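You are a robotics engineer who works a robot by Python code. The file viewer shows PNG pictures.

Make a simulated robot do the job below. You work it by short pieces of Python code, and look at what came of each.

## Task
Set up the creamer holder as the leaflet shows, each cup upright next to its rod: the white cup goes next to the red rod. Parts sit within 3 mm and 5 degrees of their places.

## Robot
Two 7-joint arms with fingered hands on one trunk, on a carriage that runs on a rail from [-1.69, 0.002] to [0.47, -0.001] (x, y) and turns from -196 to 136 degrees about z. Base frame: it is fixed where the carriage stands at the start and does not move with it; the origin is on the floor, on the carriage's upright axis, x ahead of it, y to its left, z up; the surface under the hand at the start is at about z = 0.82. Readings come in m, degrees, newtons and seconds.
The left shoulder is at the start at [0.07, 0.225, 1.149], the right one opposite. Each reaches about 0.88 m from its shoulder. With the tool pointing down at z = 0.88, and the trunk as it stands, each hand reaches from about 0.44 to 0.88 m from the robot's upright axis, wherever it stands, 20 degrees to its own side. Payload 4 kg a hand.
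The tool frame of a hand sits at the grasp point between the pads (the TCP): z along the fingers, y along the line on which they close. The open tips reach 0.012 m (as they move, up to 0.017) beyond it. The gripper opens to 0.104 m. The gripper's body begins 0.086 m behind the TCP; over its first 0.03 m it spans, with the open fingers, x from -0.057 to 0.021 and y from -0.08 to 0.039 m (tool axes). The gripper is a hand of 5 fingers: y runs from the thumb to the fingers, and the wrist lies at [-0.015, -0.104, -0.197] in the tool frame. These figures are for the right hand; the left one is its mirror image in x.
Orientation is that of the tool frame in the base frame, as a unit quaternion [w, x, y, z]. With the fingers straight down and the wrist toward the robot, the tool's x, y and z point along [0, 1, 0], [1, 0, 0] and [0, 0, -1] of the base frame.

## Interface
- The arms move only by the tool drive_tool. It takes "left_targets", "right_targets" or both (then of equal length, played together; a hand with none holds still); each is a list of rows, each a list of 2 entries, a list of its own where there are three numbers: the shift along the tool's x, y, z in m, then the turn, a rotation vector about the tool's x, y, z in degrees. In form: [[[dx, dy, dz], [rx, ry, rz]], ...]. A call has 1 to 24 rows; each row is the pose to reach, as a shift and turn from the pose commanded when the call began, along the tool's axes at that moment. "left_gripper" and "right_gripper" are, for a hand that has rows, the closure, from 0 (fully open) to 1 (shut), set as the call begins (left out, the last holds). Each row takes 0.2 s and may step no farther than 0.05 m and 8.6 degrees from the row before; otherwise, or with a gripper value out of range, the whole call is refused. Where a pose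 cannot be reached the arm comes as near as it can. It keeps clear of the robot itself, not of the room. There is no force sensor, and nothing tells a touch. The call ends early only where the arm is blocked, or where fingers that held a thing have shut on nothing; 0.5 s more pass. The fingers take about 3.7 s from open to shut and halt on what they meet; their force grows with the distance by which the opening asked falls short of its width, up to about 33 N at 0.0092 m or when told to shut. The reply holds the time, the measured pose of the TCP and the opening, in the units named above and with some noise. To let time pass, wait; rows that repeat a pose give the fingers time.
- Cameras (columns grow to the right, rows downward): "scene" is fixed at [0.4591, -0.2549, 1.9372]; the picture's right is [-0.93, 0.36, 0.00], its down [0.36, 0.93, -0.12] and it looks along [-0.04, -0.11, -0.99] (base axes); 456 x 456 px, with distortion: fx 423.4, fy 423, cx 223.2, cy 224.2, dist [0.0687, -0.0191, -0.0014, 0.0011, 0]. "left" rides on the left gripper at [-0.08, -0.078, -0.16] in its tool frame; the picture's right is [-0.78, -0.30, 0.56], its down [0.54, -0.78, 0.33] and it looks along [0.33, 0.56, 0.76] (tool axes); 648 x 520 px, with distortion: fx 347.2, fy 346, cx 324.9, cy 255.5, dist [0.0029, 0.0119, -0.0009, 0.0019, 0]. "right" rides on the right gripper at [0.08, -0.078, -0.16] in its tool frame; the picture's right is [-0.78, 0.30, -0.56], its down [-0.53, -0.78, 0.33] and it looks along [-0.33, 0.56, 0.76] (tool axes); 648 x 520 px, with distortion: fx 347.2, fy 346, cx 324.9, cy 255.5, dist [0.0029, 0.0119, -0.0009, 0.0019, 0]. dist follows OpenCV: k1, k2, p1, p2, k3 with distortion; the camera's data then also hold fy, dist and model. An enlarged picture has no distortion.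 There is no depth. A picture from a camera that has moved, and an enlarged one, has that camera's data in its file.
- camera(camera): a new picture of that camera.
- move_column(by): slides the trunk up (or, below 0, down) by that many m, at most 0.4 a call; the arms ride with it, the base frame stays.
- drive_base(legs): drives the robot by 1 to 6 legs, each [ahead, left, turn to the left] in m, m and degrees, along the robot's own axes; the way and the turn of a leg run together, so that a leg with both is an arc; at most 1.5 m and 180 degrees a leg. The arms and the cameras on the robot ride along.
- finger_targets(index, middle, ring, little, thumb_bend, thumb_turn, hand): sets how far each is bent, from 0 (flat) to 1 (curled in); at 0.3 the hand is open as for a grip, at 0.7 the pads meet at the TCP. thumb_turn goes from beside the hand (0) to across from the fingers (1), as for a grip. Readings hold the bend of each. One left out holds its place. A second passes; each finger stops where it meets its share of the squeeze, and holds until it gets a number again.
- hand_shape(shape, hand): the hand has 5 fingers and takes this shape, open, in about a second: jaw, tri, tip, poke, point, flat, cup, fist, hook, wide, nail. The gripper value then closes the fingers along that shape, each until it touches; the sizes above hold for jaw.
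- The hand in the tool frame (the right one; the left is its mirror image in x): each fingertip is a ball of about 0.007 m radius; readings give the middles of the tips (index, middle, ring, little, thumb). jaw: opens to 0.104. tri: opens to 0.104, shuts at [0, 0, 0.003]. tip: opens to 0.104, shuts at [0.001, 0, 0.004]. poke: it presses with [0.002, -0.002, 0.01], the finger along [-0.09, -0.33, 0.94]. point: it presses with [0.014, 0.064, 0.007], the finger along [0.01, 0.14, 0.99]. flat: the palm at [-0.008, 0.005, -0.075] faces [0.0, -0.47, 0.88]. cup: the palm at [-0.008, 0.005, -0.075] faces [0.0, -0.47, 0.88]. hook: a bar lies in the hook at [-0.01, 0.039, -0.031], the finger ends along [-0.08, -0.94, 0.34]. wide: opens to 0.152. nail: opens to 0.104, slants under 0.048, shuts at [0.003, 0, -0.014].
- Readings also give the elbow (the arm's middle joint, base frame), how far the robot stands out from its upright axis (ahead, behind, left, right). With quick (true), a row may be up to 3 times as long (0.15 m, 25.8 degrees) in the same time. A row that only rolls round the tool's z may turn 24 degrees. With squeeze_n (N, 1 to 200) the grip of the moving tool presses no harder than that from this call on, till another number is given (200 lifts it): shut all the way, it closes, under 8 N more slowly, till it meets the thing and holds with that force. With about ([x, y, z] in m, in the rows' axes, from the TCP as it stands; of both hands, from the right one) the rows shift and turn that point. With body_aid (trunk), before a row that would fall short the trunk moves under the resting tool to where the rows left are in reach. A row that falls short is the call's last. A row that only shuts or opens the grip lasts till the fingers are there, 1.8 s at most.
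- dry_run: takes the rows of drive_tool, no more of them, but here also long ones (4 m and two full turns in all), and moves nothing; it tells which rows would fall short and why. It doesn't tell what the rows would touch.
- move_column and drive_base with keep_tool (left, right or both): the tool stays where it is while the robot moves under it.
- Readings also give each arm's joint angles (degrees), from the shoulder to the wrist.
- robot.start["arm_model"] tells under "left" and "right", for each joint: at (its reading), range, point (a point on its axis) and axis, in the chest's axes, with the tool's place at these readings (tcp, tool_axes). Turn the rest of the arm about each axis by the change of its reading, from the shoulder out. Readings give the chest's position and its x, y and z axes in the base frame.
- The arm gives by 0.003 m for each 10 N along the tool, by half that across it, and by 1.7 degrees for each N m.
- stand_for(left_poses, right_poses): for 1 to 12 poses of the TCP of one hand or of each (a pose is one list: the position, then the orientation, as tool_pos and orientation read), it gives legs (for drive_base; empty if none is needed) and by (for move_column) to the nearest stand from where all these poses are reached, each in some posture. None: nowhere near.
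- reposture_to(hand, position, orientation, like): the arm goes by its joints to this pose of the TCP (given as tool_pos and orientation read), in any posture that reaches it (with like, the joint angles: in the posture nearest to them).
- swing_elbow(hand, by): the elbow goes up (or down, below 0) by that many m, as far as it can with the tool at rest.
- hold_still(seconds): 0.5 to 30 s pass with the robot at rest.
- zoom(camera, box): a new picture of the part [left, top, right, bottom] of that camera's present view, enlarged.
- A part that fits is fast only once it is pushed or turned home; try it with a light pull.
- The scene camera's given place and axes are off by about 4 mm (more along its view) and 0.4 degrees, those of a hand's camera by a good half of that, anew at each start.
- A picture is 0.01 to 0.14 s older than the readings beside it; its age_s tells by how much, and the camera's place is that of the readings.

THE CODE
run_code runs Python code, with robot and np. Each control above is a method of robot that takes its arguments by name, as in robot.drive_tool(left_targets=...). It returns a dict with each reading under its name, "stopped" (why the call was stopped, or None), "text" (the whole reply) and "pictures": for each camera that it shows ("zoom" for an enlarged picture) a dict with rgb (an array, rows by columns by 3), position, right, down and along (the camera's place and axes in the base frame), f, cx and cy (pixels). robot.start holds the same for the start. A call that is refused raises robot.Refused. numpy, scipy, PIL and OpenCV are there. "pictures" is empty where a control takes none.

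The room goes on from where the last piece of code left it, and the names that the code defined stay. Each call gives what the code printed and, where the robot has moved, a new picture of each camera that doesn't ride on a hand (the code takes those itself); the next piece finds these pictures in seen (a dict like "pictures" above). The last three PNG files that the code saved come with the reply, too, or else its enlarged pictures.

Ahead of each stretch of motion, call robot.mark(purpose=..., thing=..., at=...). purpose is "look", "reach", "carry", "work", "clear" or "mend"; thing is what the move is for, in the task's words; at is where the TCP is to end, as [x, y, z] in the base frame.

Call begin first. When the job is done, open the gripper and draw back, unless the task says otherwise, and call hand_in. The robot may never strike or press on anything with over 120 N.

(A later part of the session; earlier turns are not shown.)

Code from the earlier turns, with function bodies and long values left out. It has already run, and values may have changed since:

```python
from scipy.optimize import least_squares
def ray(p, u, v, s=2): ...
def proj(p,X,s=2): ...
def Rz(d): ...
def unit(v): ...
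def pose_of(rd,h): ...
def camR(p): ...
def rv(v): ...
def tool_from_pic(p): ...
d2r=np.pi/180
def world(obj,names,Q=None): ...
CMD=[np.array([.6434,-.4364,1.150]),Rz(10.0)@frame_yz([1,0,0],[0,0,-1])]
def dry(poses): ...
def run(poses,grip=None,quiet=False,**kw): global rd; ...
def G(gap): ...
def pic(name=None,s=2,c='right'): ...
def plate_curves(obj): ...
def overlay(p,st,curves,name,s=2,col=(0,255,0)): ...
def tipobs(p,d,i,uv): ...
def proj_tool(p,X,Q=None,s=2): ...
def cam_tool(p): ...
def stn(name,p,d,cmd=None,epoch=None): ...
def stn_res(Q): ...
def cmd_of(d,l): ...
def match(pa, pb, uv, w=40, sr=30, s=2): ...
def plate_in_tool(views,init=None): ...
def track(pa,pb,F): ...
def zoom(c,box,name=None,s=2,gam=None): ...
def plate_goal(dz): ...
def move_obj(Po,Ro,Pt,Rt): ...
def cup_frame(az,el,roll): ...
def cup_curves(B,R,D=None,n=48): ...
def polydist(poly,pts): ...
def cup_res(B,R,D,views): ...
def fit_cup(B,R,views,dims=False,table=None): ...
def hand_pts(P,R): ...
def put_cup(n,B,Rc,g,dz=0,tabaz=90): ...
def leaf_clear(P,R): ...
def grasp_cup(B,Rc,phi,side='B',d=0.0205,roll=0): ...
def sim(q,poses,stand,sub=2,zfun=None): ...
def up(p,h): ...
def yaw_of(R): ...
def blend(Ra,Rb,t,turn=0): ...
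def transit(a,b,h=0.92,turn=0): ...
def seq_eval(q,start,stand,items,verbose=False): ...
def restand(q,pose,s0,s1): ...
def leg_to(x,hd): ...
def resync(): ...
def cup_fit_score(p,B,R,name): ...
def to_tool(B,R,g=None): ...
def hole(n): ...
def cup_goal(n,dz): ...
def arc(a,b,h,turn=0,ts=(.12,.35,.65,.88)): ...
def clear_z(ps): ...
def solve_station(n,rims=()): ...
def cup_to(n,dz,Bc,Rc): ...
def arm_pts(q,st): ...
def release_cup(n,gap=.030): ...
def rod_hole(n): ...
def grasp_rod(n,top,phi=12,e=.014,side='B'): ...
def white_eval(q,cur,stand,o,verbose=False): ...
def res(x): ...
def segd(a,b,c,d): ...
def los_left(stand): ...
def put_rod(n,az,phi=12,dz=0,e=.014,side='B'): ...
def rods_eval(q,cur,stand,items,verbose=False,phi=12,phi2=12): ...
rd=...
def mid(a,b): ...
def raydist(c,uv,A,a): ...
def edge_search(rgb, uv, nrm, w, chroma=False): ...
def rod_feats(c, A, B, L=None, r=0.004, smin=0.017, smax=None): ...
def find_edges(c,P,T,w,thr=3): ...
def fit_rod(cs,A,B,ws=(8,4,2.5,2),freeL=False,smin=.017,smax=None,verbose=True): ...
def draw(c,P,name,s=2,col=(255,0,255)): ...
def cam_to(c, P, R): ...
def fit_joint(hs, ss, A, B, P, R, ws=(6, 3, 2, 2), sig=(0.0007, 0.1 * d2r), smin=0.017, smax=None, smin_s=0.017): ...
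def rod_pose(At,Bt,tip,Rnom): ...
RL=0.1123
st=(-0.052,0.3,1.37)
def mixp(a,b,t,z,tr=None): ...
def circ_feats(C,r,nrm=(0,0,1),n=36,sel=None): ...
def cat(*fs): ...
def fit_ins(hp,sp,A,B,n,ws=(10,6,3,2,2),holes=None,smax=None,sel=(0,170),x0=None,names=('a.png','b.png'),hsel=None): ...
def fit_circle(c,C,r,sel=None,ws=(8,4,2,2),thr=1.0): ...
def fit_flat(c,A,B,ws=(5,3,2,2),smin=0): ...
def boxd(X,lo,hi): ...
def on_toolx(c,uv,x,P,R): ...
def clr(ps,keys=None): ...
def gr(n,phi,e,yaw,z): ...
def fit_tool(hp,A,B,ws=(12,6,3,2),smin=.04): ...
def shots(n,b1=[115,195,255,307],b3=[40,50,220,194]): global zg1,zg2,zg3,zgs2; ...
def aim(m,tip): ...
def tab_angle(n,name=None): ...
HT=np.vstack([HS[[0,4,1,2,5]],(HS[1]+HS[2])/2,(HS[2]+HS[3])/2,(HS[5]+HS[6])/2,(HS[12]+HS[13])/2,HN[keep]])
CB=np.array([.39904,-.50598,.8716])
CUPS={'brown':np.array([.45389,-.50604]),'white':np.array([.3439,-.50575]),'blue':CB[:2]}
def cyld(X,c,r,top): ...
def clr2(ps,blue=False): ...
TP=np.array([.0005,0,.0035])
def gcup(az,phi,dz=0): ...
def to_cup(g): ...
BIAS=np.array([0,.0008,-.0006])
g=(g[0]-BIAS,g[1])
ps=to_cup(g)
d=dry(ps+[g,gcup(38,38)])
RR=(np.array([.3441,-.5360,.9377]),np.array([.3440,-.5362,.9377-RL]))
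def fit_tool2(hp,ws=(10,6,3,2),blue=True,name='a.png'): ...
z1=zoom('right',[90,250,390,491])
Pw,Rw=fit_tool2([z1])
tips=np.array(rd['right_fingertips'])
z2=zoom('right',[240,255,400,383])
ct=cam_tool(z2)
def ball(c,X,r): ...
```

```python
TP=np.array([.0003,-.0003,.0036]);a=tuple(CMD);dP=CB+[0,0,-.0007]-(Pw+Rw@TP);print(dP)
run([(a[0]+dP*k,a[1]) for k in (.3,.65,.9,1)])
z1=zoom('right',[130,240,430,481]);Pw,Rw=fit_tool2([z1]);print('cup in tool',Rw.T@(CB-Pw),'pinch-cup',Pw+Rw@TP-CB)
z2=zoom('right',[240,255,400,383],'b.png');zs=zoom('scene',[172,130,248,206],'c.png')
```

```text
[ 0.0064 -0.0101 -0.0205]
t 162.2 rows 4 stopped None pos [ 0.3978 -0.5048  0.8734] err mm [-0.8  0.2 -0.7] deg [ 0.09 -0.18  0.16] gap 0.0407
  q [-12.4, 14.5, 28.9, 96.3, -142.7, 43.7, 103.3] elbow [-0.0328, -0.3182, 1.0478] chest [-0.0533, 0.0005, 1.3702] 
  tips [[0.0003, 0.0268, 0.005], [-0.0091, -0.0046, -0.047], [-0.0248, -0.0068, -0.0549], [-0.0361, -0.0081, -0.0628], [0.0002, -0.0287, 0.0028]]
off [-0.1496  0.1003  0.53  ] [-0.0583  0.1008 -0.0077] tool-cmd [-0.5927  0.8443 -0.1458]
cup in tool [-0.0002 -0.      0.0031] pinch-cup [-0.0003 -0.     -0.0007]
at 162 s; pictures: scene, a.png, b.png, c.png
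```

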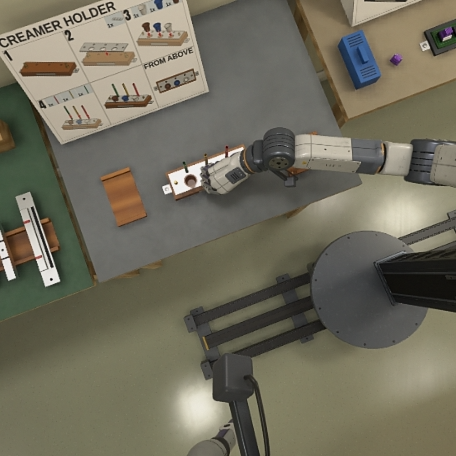

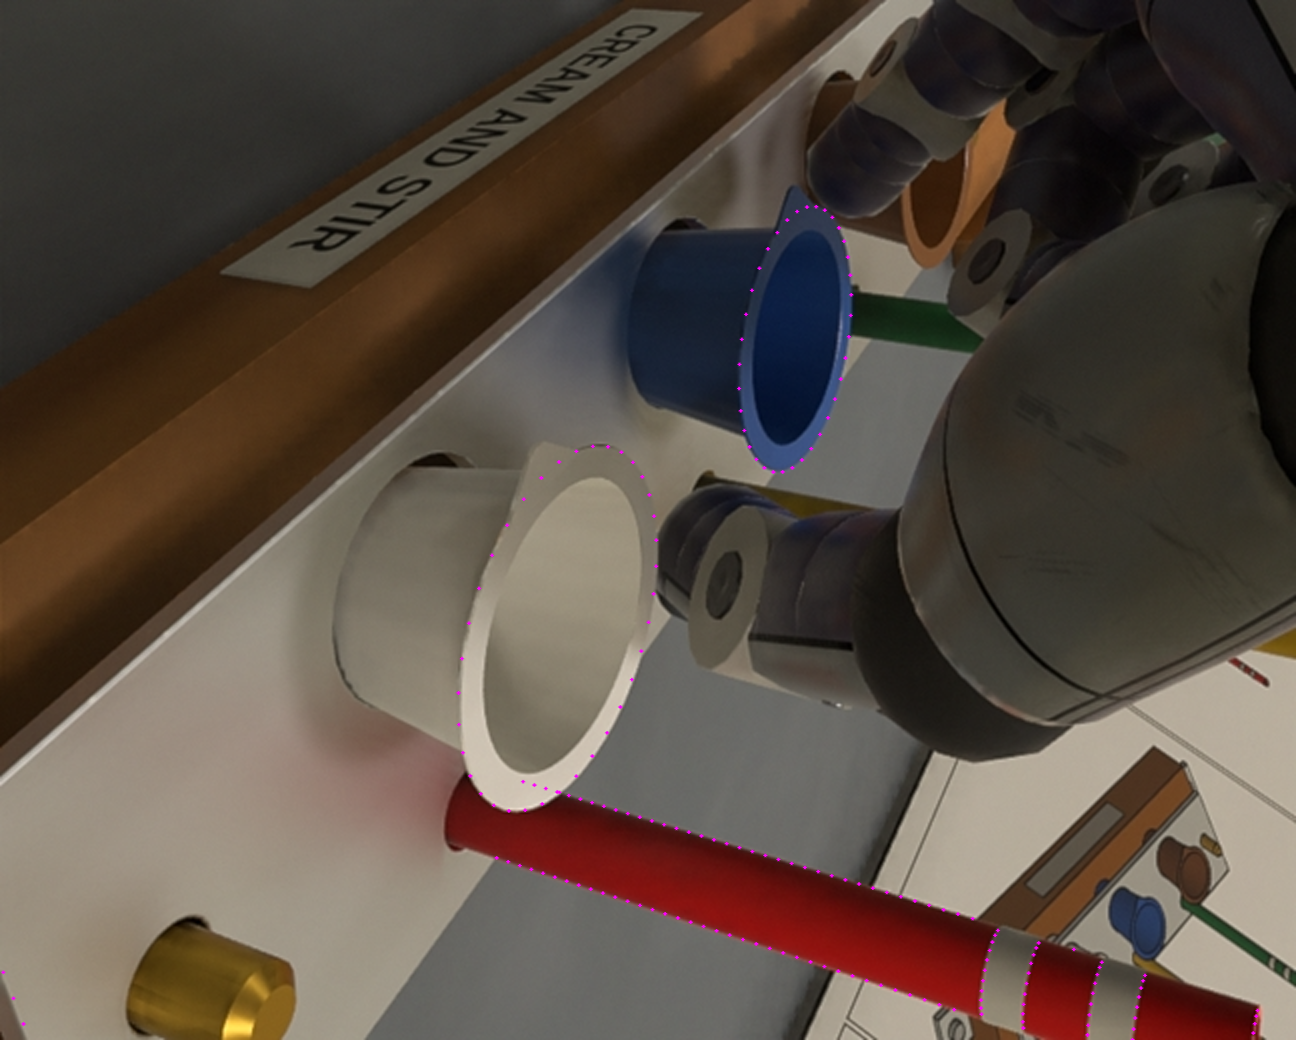

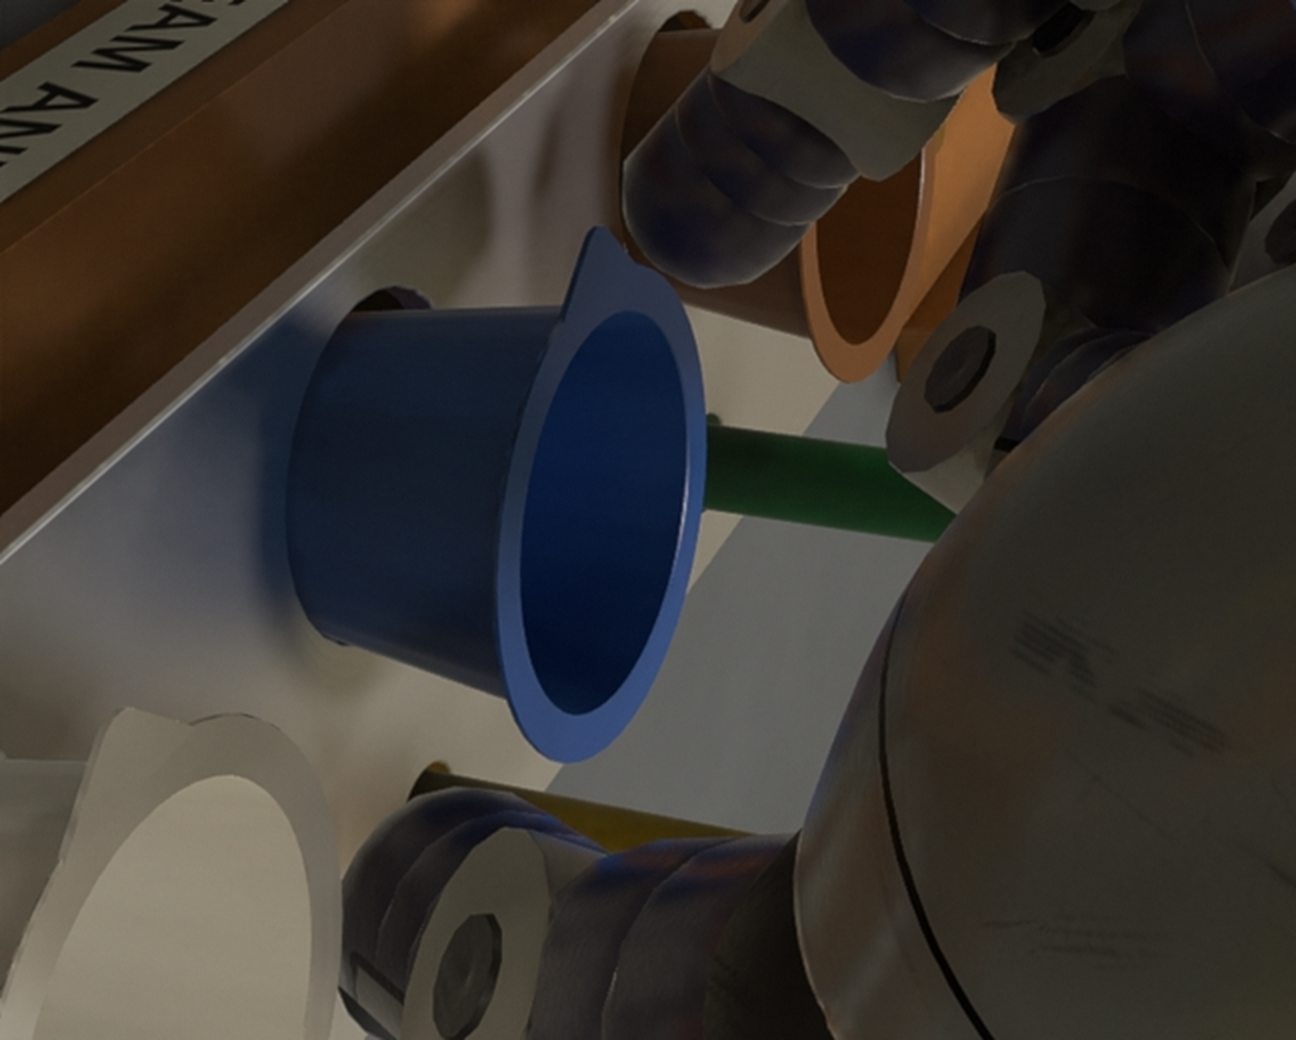

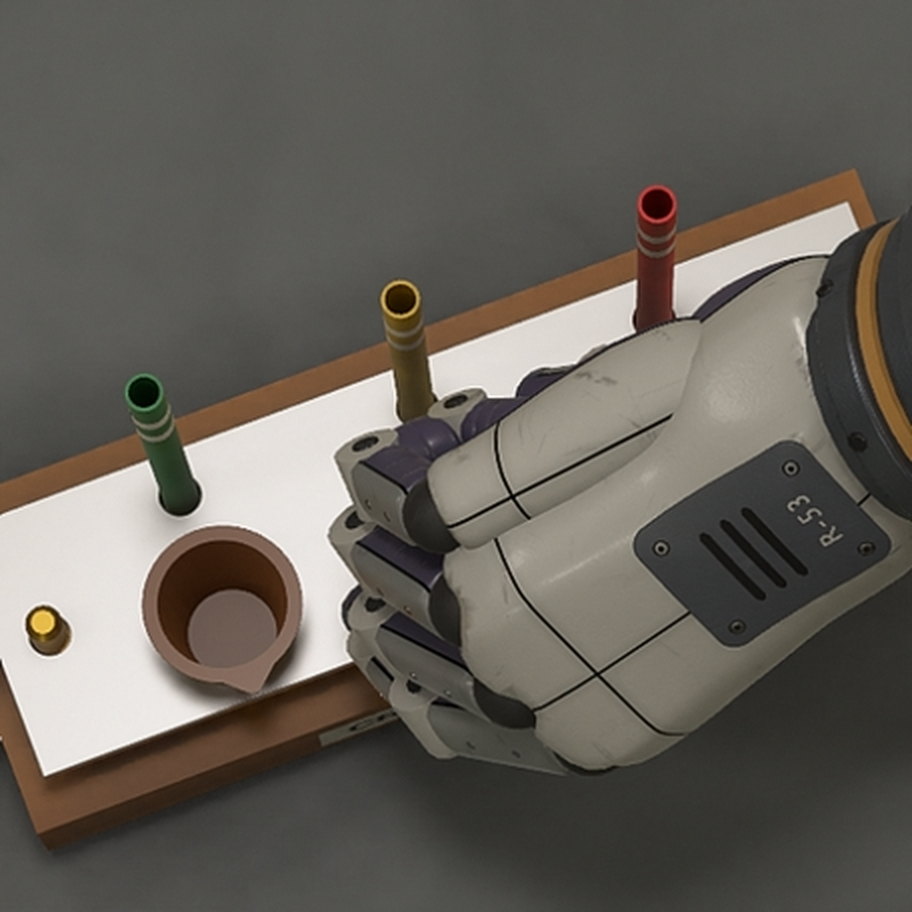

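```python
def fit_blue(z,Pw,Rw,x0=None,ws=(12,6,3,2),name='b.png'):
    c=cam_to(cam_tool(z),Pw,Rw);x=np.zeros(6) if x0 is None else x0.copy()
    def f(x):
        D=rv(x[3:])@Rz(-7);C=CB+x[:3]
        def ln(A,B): t=np.linspace(.15,.8,10)[:,None];A=np.array(A)/1000;B=np.array(B)/1000;return C+(A*(1-t)+B*t)@D.T,np.tile(D@unit(B-A),(10,1))
        return cat(circ_feats(C,.0171,D[:,2],sel=(230,420)),circ_feats(C,.01365,D[:,2]),ln([5.8,16.0,0],[0,21.1,0]),ln([-5.8,16.0,0],[0,21.1,0]))
    for w in ws:
        uv,nn,ok=find_edges(c,*f(x),w,1.5)
        x=least_squares(lambda x:np.r_[((proj(c,f(x)[0],1)-uv)*nn).sum(1)[ok]/.6,x[:3]/.001],x,x_scale=1e-3,loss='soft_l1',f_scale=2).x
    print('blue shift mm',(x[:3]*1000).round(2),'rot deg',np.degrees(x[3:]).round(1));draw(c,f(x)[0],name);return x
xb0=fit_blue(z2,Pw,Rw,name='c.png')
run([tuple(CMD)],grip=G(.0305),squeeze_n=2)
z1=zoom('right',[130,240,430,481]);Pw,Rw=fit_tool2([z1],blue=False);z2=zoom('right',[240,255,400,383]);xb1=fit_blue(z2,Pw,Rw)
```

```text
blue shift mm [-1.06  0.97  0.38] rot deg [-0.4  0.3 -0.6]
t 163.2 rows 1 stopped None pos [ 0.3979 -0.5044  0.8732] err mm [-0.7  0.6 -0.9] deg [0.04 0.02 0.25] gap 0.0297
  q [-12.4, 14.4, 28.9, 96.3, -142.7, 43.7, 103.3] elbow [-0.0328, -0.3182, 1.0478] chest [-0.0534, 0.0006, 1.3702] 
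  tips [[0.0002, 0.0211, 0.0035], [-0.0087, -0.0038, -0.0493], [-0.025, -0.0069, -0.0574], [-0.0373, -0.0078, -0.0634], [0.0003, -0.0234, 0.0031]]
off [-0.166   0.2891  0.4583] [-0.0246  0.0794 -0.0023] tool-cmd [-0.576   1.3055 -0.3589]
blue shift mm [ 1.26 -1.99 -0.64] rot deg [-1.8 -3.8  5.5]
at 163 s; pictures: scene, c.png, a.png, b.png
```

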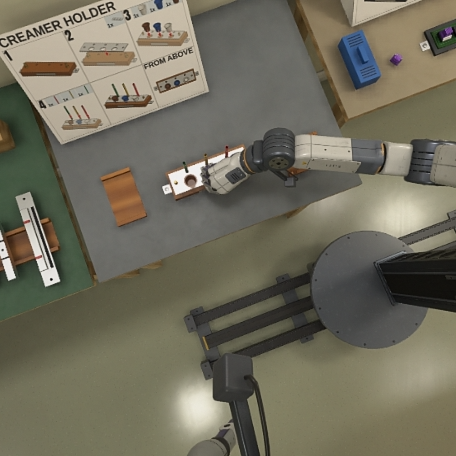

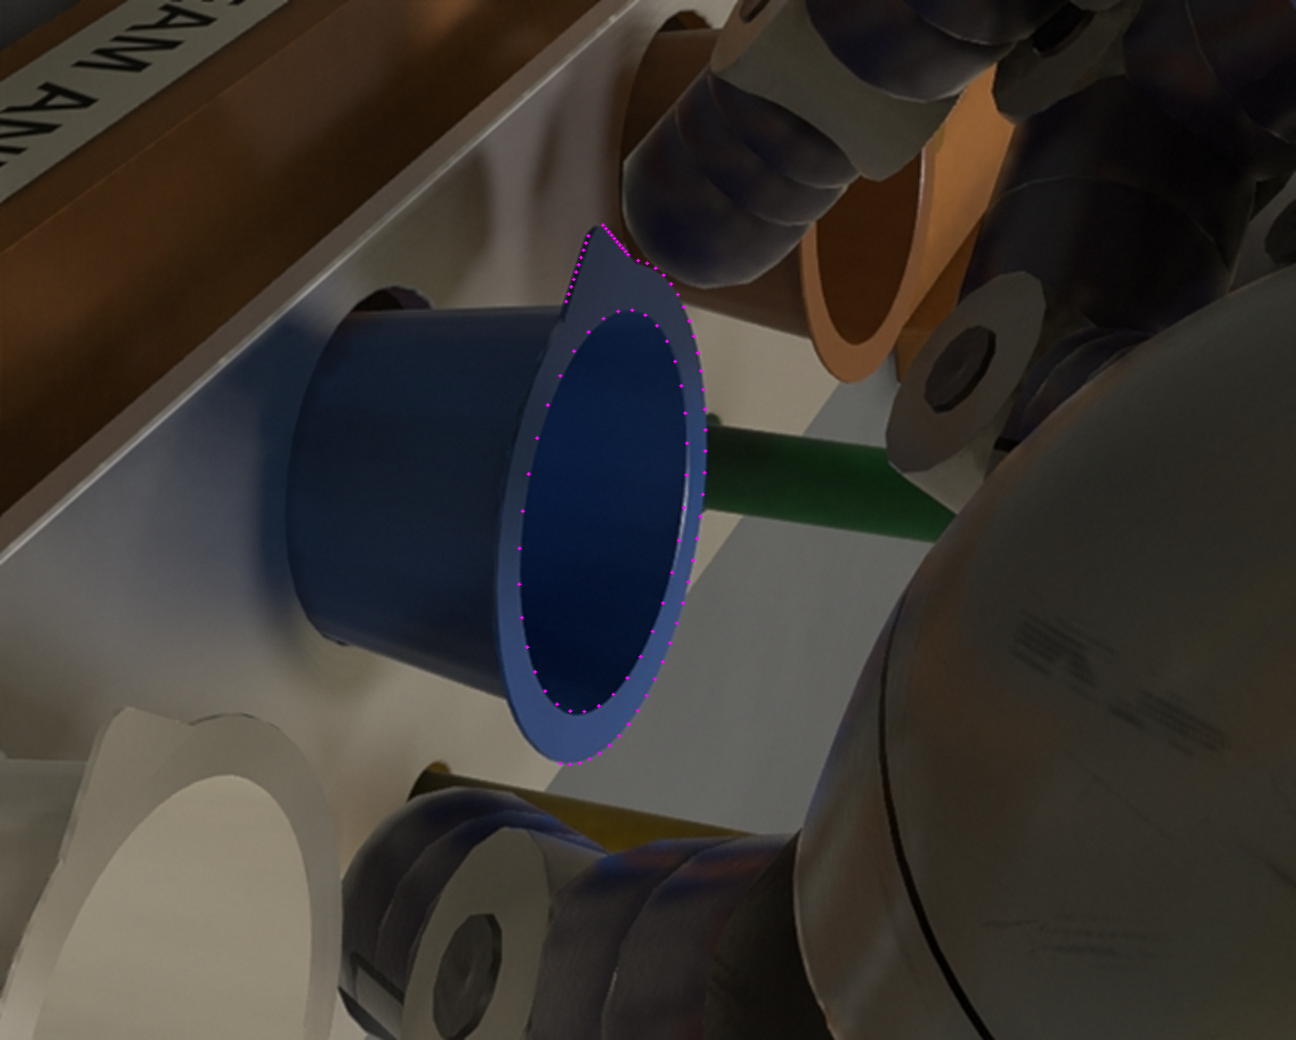

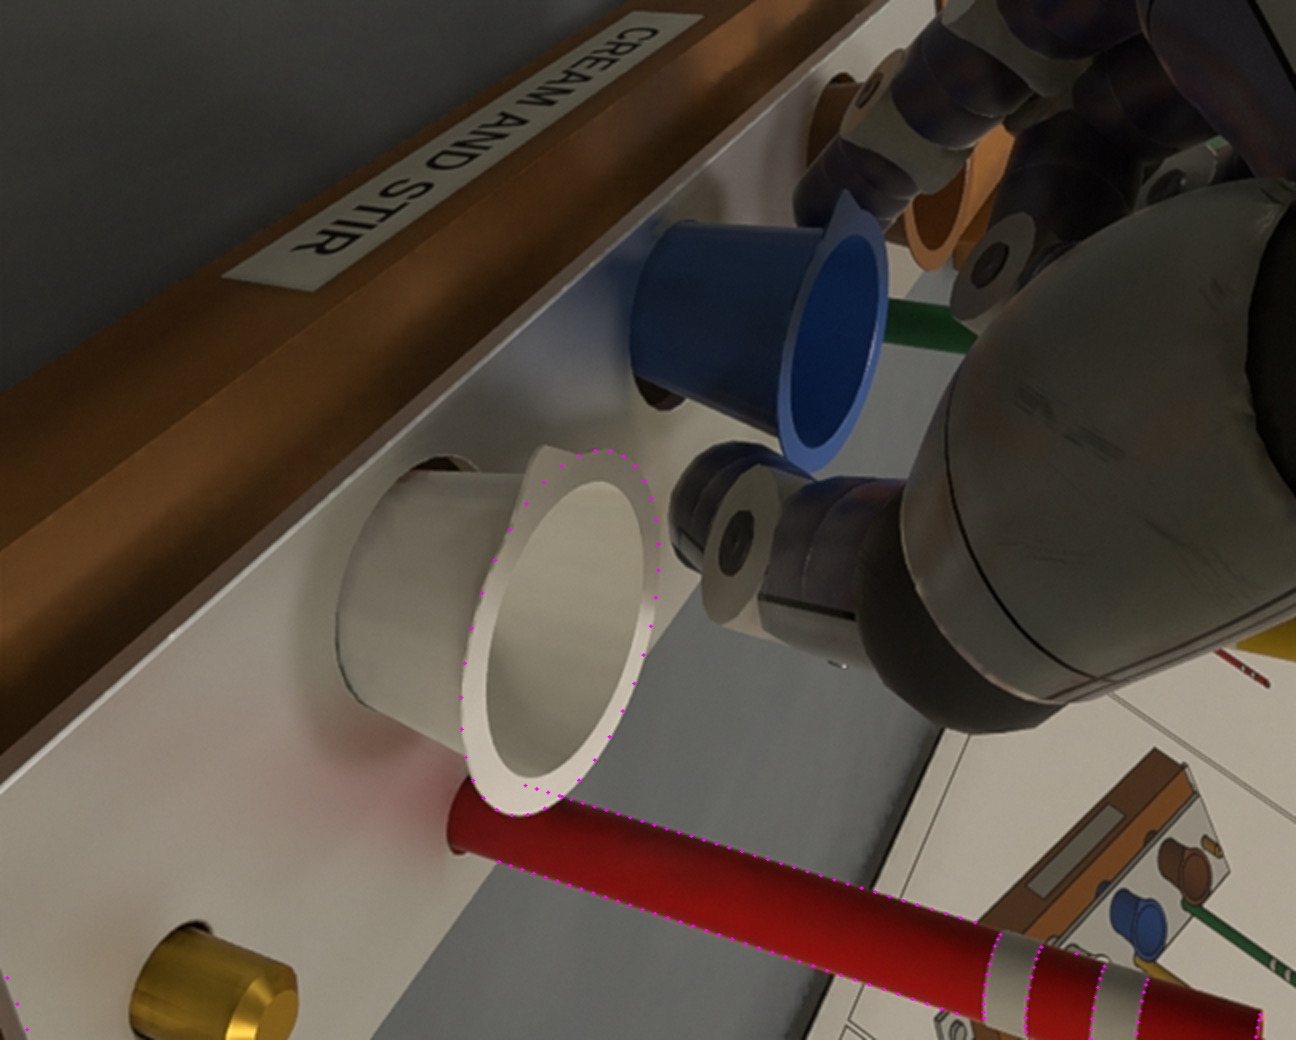

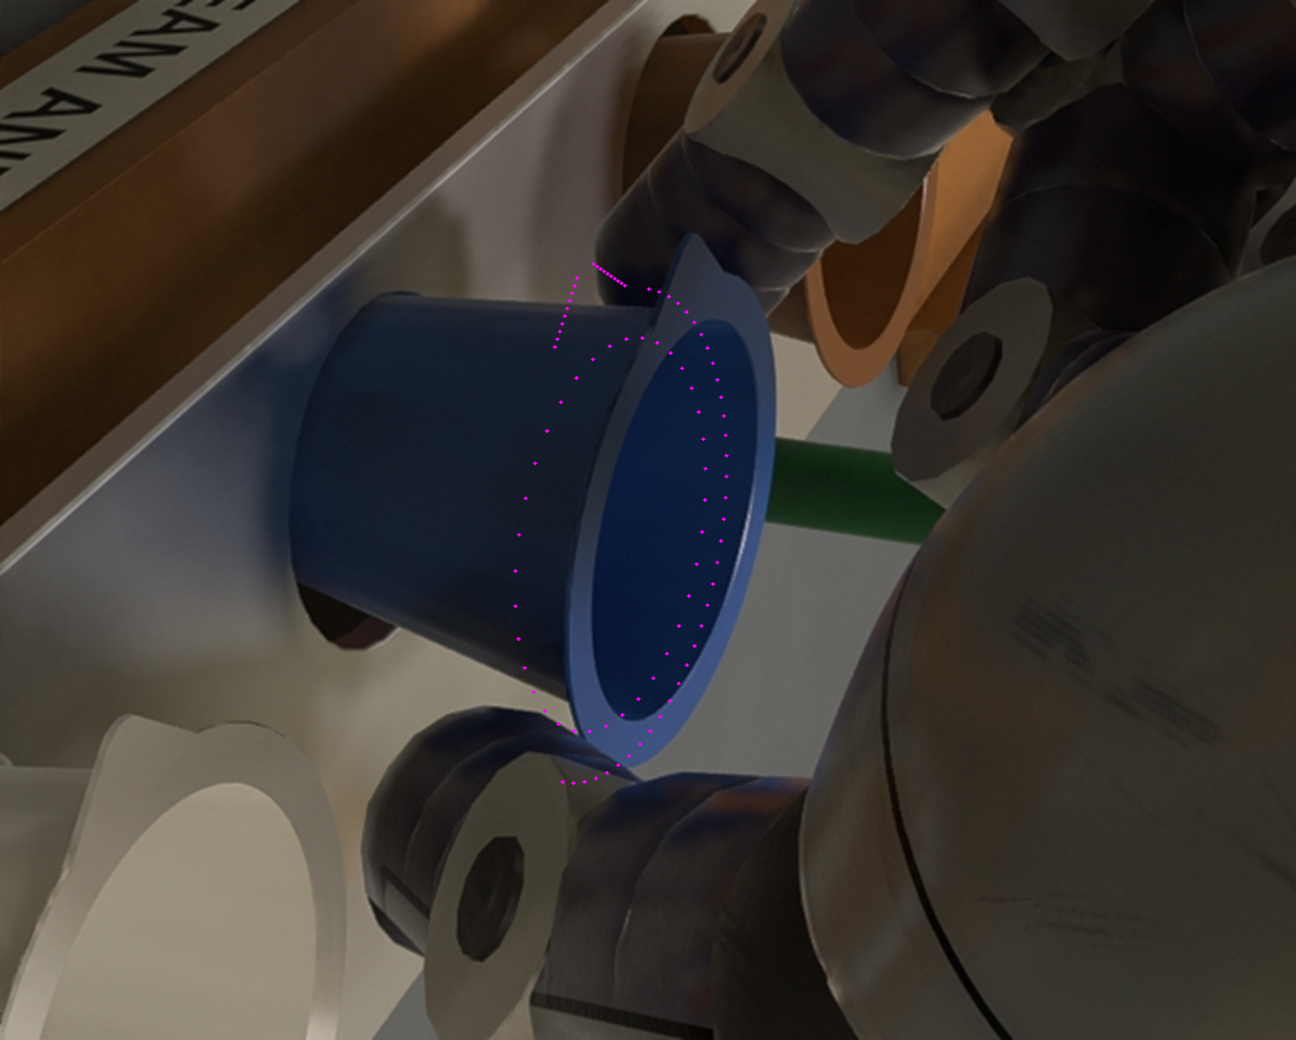

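```python
def fit_blue(z,Pw,Rw,x0=None,ws=(12,6,3,2),name='b.png',pr=.0015):
    c=cam_to(cam_tool(z),Pw,Rw);x=np.zeros(6) if x0 is None else np.array(x0,float);xp=x.copy()
    def f(x):
        D=rv(x[3:])@Rz(-7);C=CB+x[:3]
        def ln(A,B): t=np.linspace(.15,.7,10)[:,None];A=np.array(A)/1000;B=np.array(B)/1000;return C+(A*(1-t)+B*t)@D.T,np.tile(D@unit(B-A),(10,1))
        return cat(circ_feats(C,.0171,D[:,2],sel=(230,405)),circ_feats(C,.01375,D[:,2]),ln([5.8,16.0,0],[0,21.2,0]),ln([-5.8,16.0,0],[0,21.2,0]))
    for w in ws:
        uv,nn,ok=find_edges(c,*f(x),w,1.5)
        x=least_squares(lambda x:np.r_[((proj(c,f(x)[0],1)-uv)*nn).sum(1)[ok]/.6,(x[:3]-xp[:3])/pr],x,x_scale=1e-3,loss='soft_l1',f_scale=2).x
    print('blue shift mm',(x[:3]*1000).round(2),'rot deg',np.degrees(x[3:]).round(1));draw(c,f(x)[0],name);return x
xb1=fit_blue(z2,Pw,Rw,[0,.0005,.0052,0,0,-.1],ws=(14,10,6,3,2))
xb1=fit_blue(z2,Pw,Rw,xb1,ws=(6,3,2))
```

```text
blue shift mm [0.29 0.68 4.86] rot deg [ 4.3 -1.4 -1.1]
blue shift mm [0.33 0.66 4.85] rot deg [ 4.3 -1.4 -1.1]
at 163 s; pictures: b.png
```

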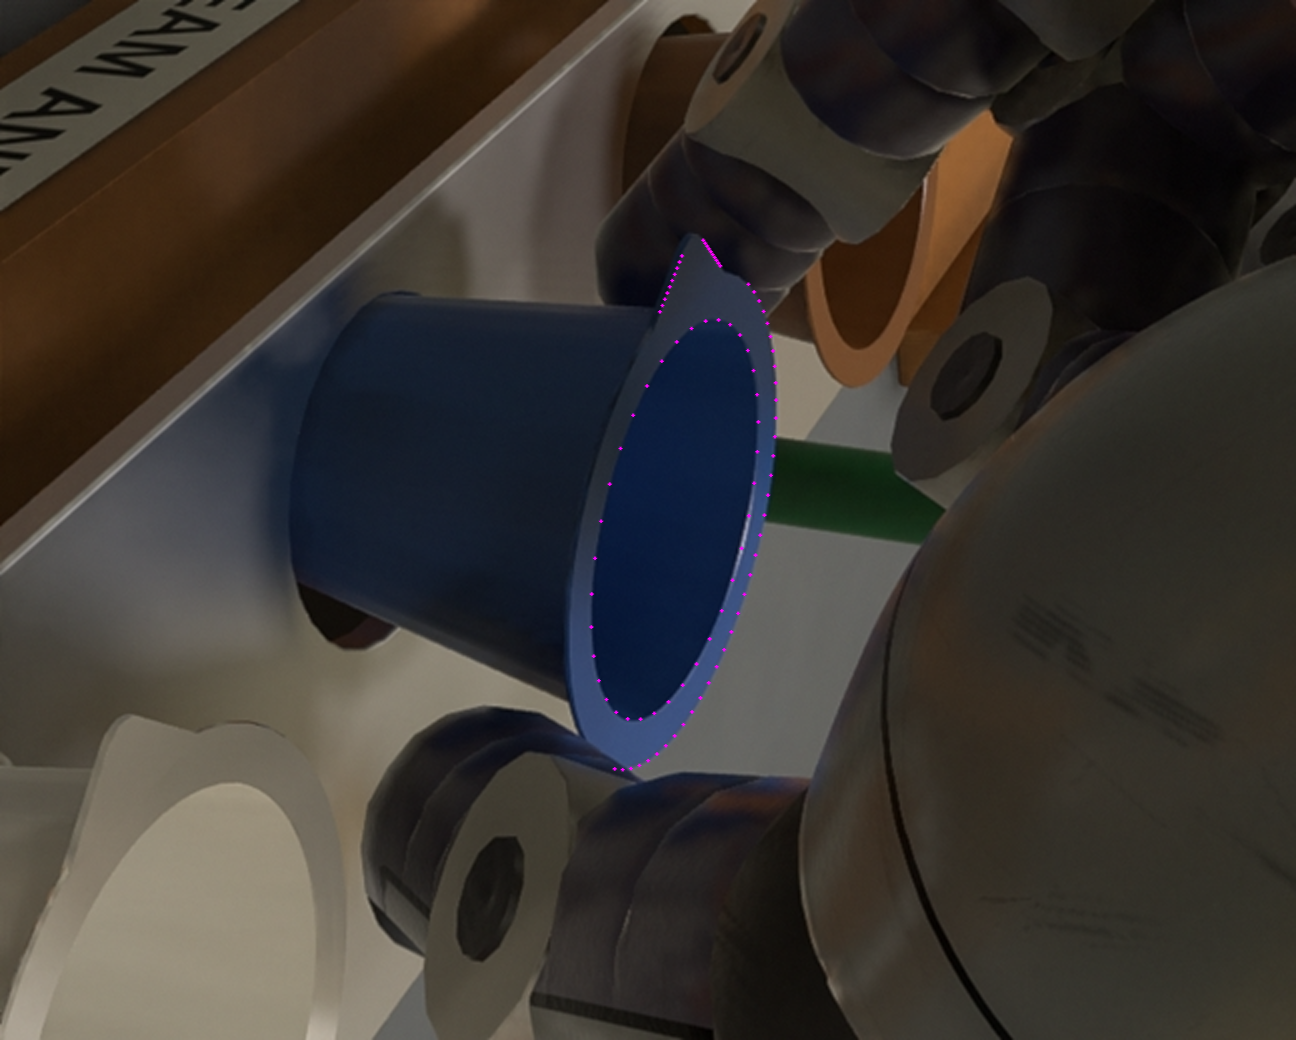

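```python
a=tuple(CMD);C0=CB+xb1[:3];C1=np.r_[hole('blue')[:2]+[0,.0000],.8716-.0003];print(C1-C0)
def turn(k,kz,ang=7.7): 
    D=Rz(ang*k);return C0+(C1-C0)*[k,k,kz]+D@(a[0]-C0),D@a[1]
ps=[turn(.25,0),turn(.6,.1),turn(.9,.35),turn(1,.7),turn(1,1)];cl=clr2([(P+BIAS,R) for P,R in ps]);print(cl)
robot.mark(purpose='work',thing='blue cup',at=[float(v) for v in ps[-1][0]])
if cl[0]>.002:
    run(ps)
    z1=zoom('right',[130,240,430,481]);Pw,Rw=fit_tool2([z1],blue=False);z2=zoom('right',[240,255,400,383]);xb2=fit_blue(z2,Pw,Rw,[0,.001,0,0,0,.12],ws=(16,12,6,3,2))
```

```text
[-0.0004  0.0004 -0.0051]
(0.0019, 'white', 'tIP', 4)
at 163 s; pictures: none, as the robot has not moved
```

```python
ct=cam_tool(z2);o,d=ray(ct,490,898);X=o+d*(.0075-o[0])/d[0];print(X)
E=np.vstack([circ_feats(X-[dx,0,0],.0086,(1,0,0),n=36)[0] for dx in (0,.007,.014)])
draw(ct,E[:36],'b.png')
tt=np.array(rd['right_fingertips'][4])
for P,R in ps:
    W=P+BIAS+E@R.T;S=P+BIAS+np.array([tt*(1-k)+(X-[.007,0,0])*k for k in (0,.3,.6)])@R.T
    print((cyld(W,CUPS['white'],.0171,.8716).min()*1000).round(1),((cyld(S,CUPS['white'],.0171,.8716)-.0085)*1000).round(1))
HT[4]=np.r_[X-[.007,0,0],.0095];HT[1]=np.r_[tt,.008];print(clr2([(P+BIAS,R) for P,R in ps]))
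```

```text
[ 0.0075 -0.0329 -0.0143]
code9:2: RuntimeWarning: invalid value encountered in divide
  def unit(v): v=np.array(v,float); return v/np.linalg.norm(v)
nan [12.   8.   5.5]
nan [12.7  8.7  5.9]
nan [13.4  9.2  6. ]
nan [13.6  9.4  5.6]
nan [13.6  9.4  5.3]
(0.0016, 'white', 'tIP', 4)
at 163 s; pictures: b.png
```

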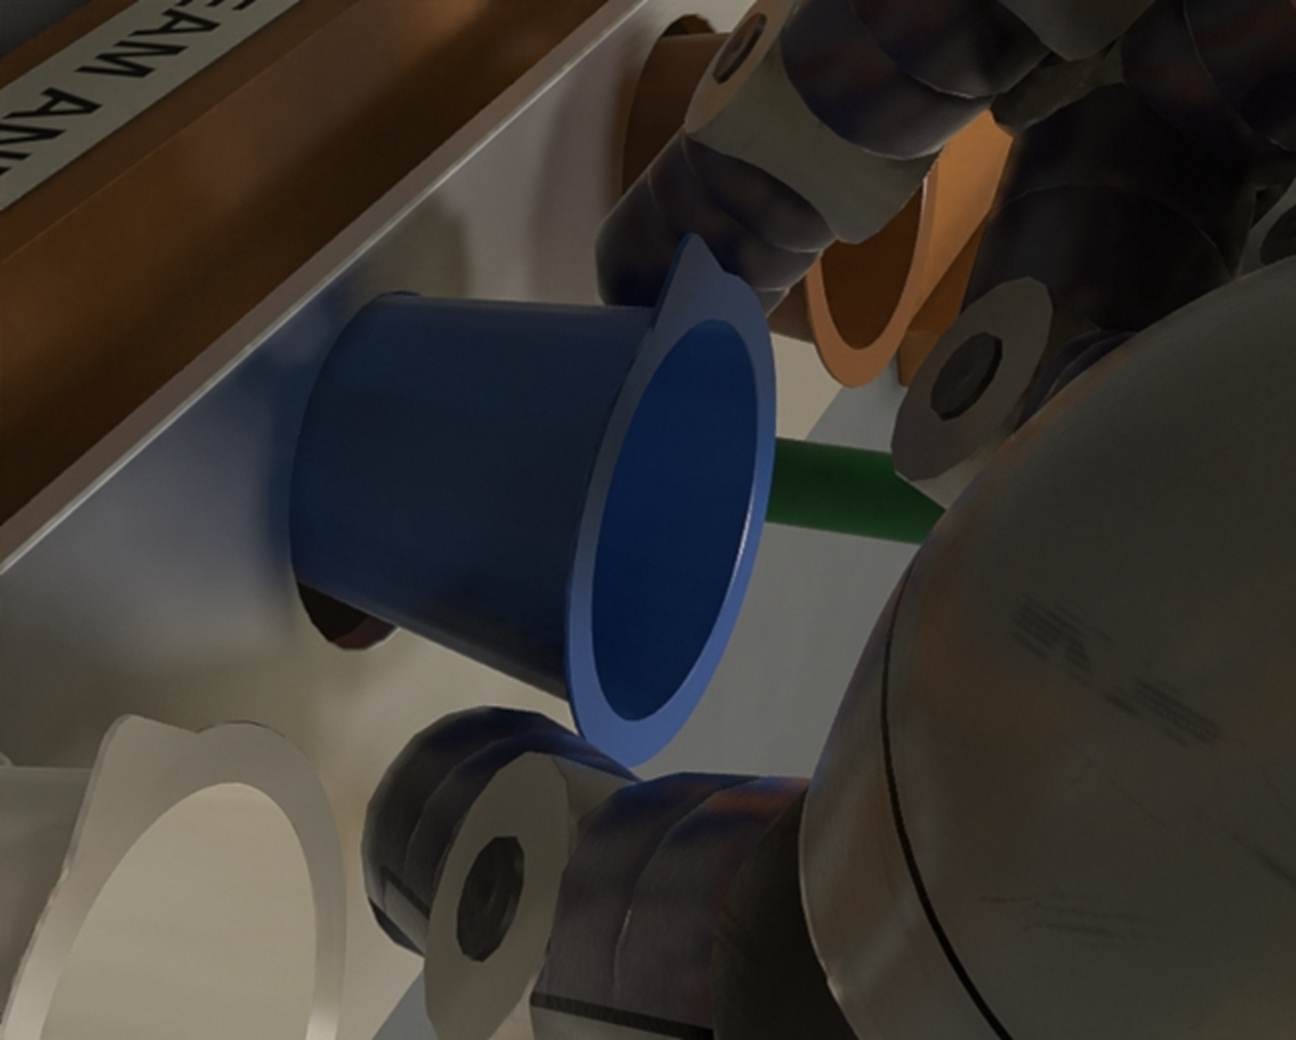

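```python
def cylpts(X,r=.0086):
    t=np.linspace(0,2*np.pi,48);return np.vstack([X-[dx,0,0]+r*np.c_[0*t,np.cos(t),np.sin(t)] for dx in (0,.007,.014)])
o,d=ray(ct,467,975);Xo=o+d*(.0075-o[0])/d[0];print(Xo)
draw(ct,cylpts(X)[:48],'b.png')
for k,kz in ((0,0),(1,0),(1,.2),(1,.4),(1,1)):
    P,R=turn(k,kz);P=P+(Pw-a[0]);print(k,kz,[(cyld(P+cylpts(Y)@R.T,CUPS['white'],.0171,.8716).min()*1000).round(1) for Y in (X,Xo)])
```

```text
[ 0.0075 -0.0375 -0.0148]
0 0 [np.float64(3.3), np.float64(2.6)]
1 0 [np.float64(5.3), np.float64(4.8)]
1 0.2 [np.float64(4.5), np.float64(4.1)]
1 0.4 [np.float64(3.8), np.float64(3.5)]
1 1 [np.float64(1.8), np.float64(1.6)]
at 163 s; pictures: b.png
```

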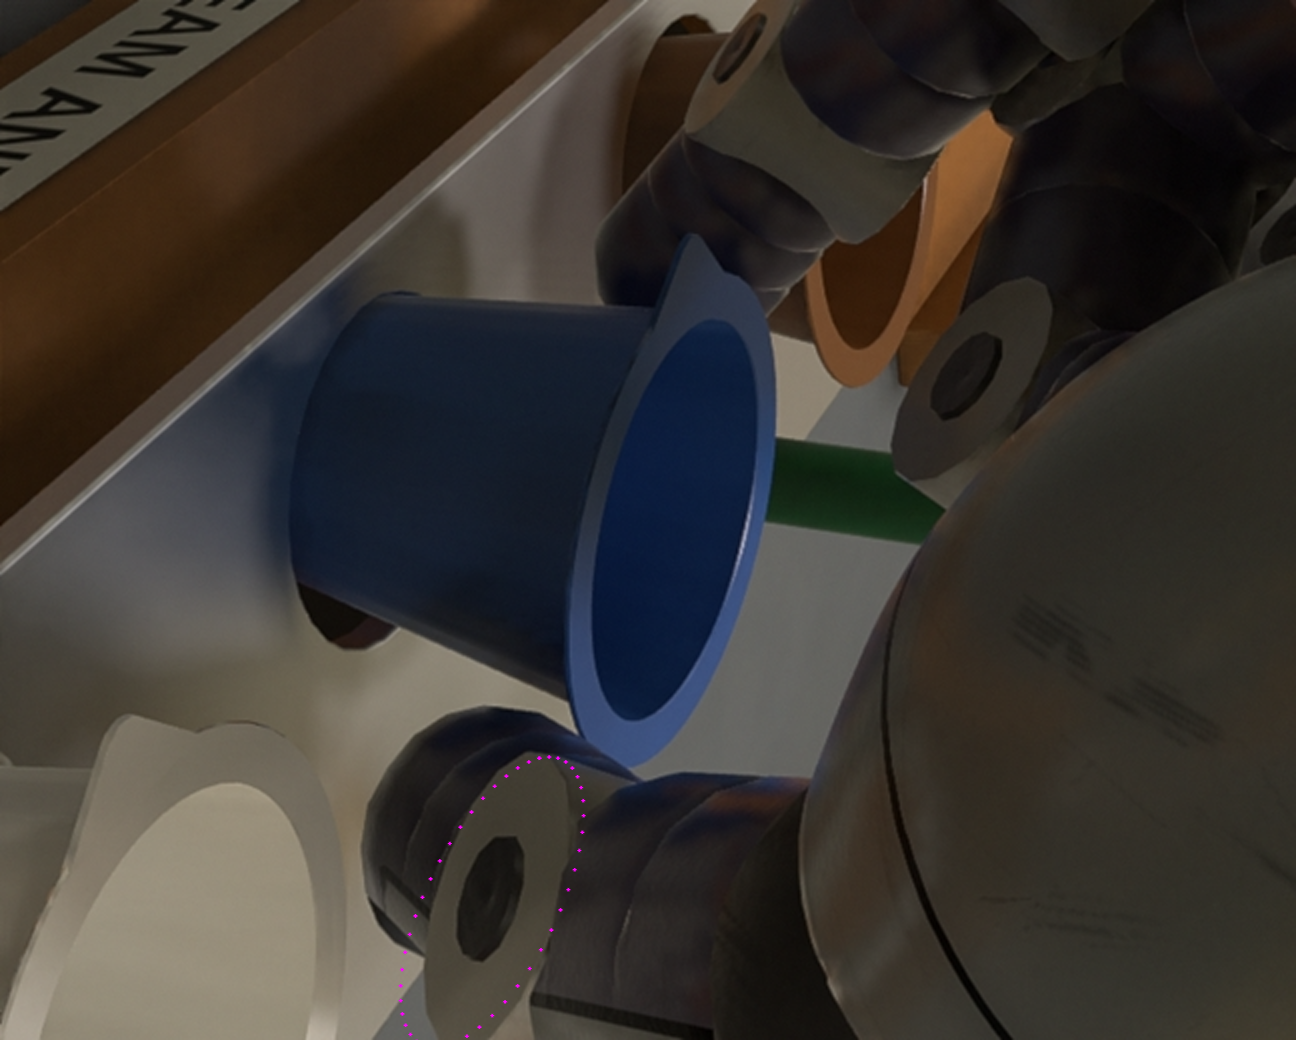

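```python
ps=[turn(.25,0),turn(.65,0),turn(.95,.2),turn(1,.5),turn(1,.76)]
robot.mark(purpose='work',thing='blue cup',at=[float(v) for v in ps[-1][0]])
run(ps)
z1=zoom('right',[130,240,430,481]);Pw,Rw=fit_tool2([z1],blue=False);z2=zoom('right',[240,255,400,383]);xb2=fit_blue(z2,Pw,Rw,[0,.001,.001,.07,-.02,.115],ws=(16,12,6,3,2))
```

```text
t 164.6 rows 5 stopped None pos [ 0.3975 -0.5058  0.8701] err mm [-0.6 -1.1 -0.1] deg [-0.02 -0.11 -0.26] gap 0.0283
  q [-14.4, 19.8, 26.8, 93.6, -131.3, 42.8, 94.9] elbow [-0.0425, -0.3461, 1.0549] chest [-0.0534, 0.0005, 1.3702] 
  tips [[0.0002, 0.0211, 0.0035], [-0.008, -0.0043, -0.0486], [-0.0251, -0.0052, -0.0574], [-0.0373, -0.0078, -0.0634], [0.0002, -0.0221, 0.0033]]
off [-0.2388  0.4086  0.0111] [-0.0956  0.0975  0.0561] tool-cmd [-0.813   0.3383 -0.5844]
blue shift mm [ 0.73 -0.31  1.22] rot deg [6.9 3.3 6.8]
at 165 s; pictures: scene, a.png, b.png
```

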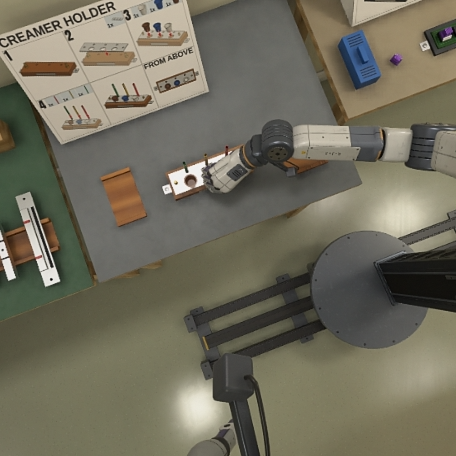

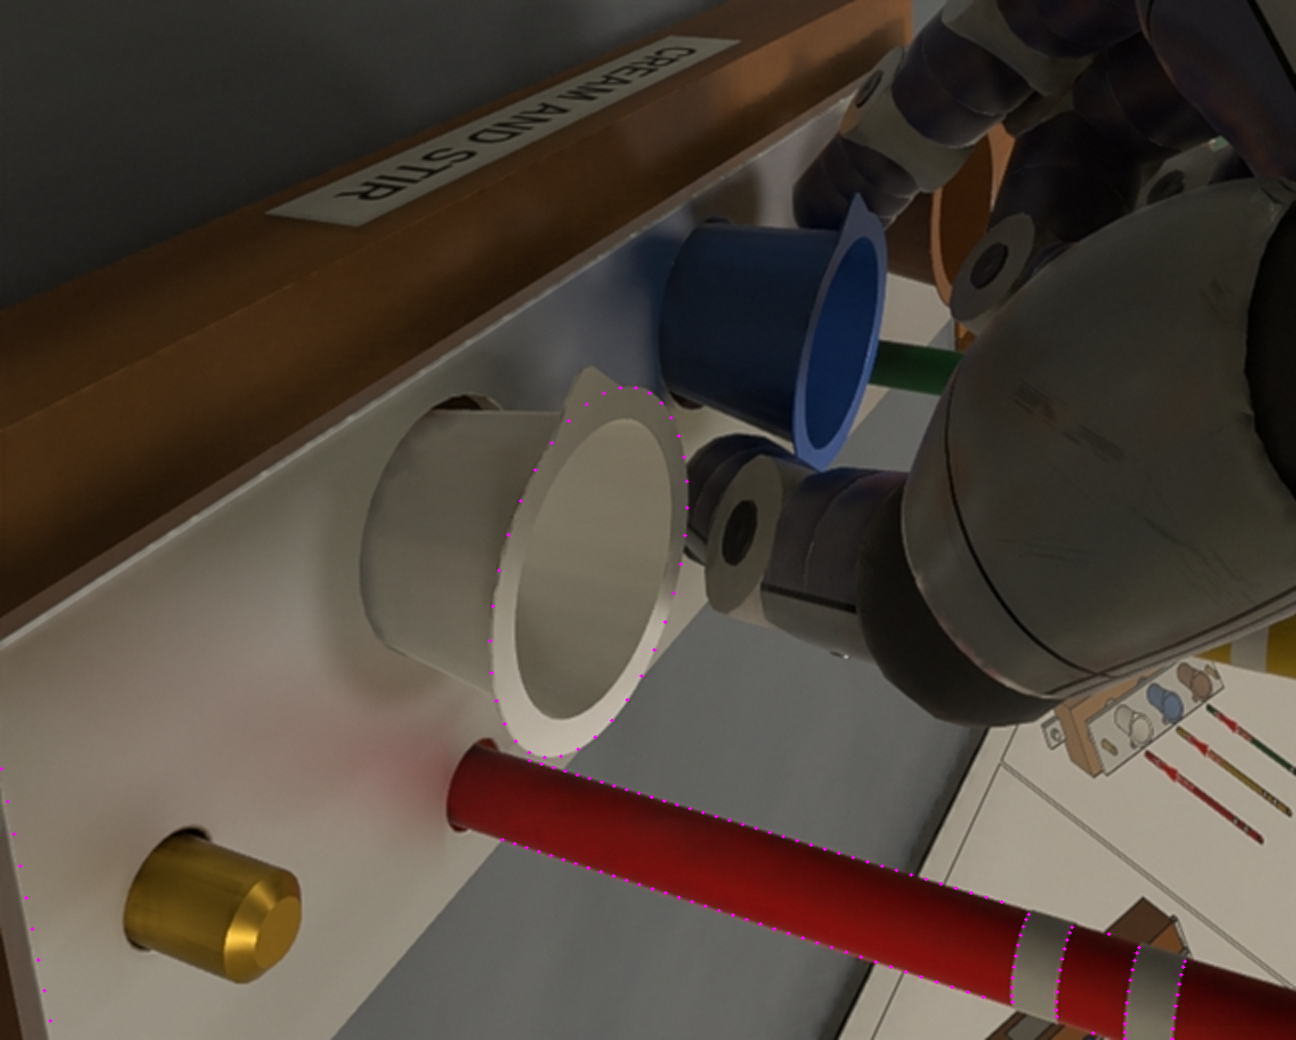

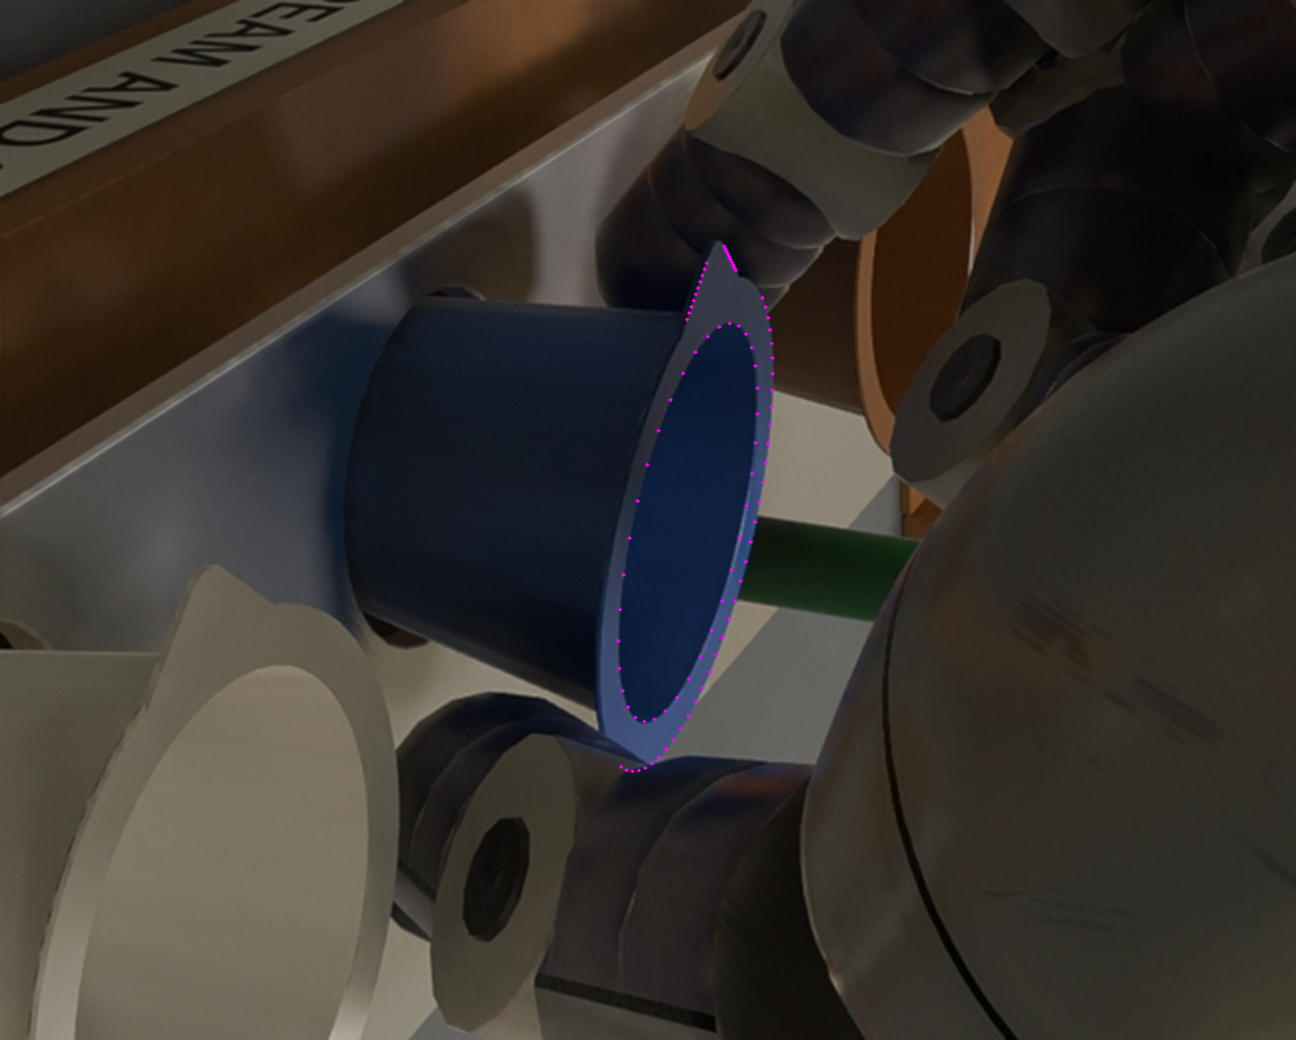

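```python
a=tuple(CMD);f_=unit([-3.3,6.9,0])*.0025
o,d=ray(cam_tool(z2),497,878);X=o+d*(.0075-o[0])/d[0]
print([(cyld(Pw+s+cylpts(Y,.008)@Rw.T,CUPS['white'],.0171,.8716).min()*1000).round(1) for s in (0*f_,f_) for Y in (X,Xo)])
run([(a[0]+f_*.5,a[1]),(a[0]+f_,a[1])])
z1=zoom('right',[130,240,430,481]);Pw,Rw=fit_tool2([z1],blue=False);z2=zoom('right',[240,255,400,383]);xb3=fit_blue(z2,Pw,Rw,[-.0004,.002,.001,.03,.01,.118],ws=(16,12,6,3,2))
```

```text
[np.float64(3.1), np.float64(2.7), np.float64(1.5), np.float64(0.8)]
t 165.3 rows 2 stopped None pos [ 0.3973 -0.5013  0.8693] err mm [ 0.3  1.1 -0.9] deg [-0.02 -0.11 -0.26] gap 0.0285
  q [-14.7, 19.4, 26.8, 94.1, -131.7, 42.8, 95.1] elbow [-0.0407, -0.3469, 1.0608] chest [-0.0534, 0.0006, 1.3702] 
  tips [[0.0002, 0.0211, 0.0035], [-0.008, -0.0043, -0.0486], [-0.0248, -0.0064, -0.0556], [-0.0373, -0.0078, -0.0634], [0.0002, -0.0221, 0.0033]]
off [ 0.0157 -0.183  -0.0379] [-0.1124  0.1219  0.0123] tool-cmd [-0.2683  0.1534 -0.7601]
blue shift mm [1.37 1.19 0.81] rot deg [ 1.1 -0.5  6.2]
at 165 s; pictures: scene, a.png, b.png
```

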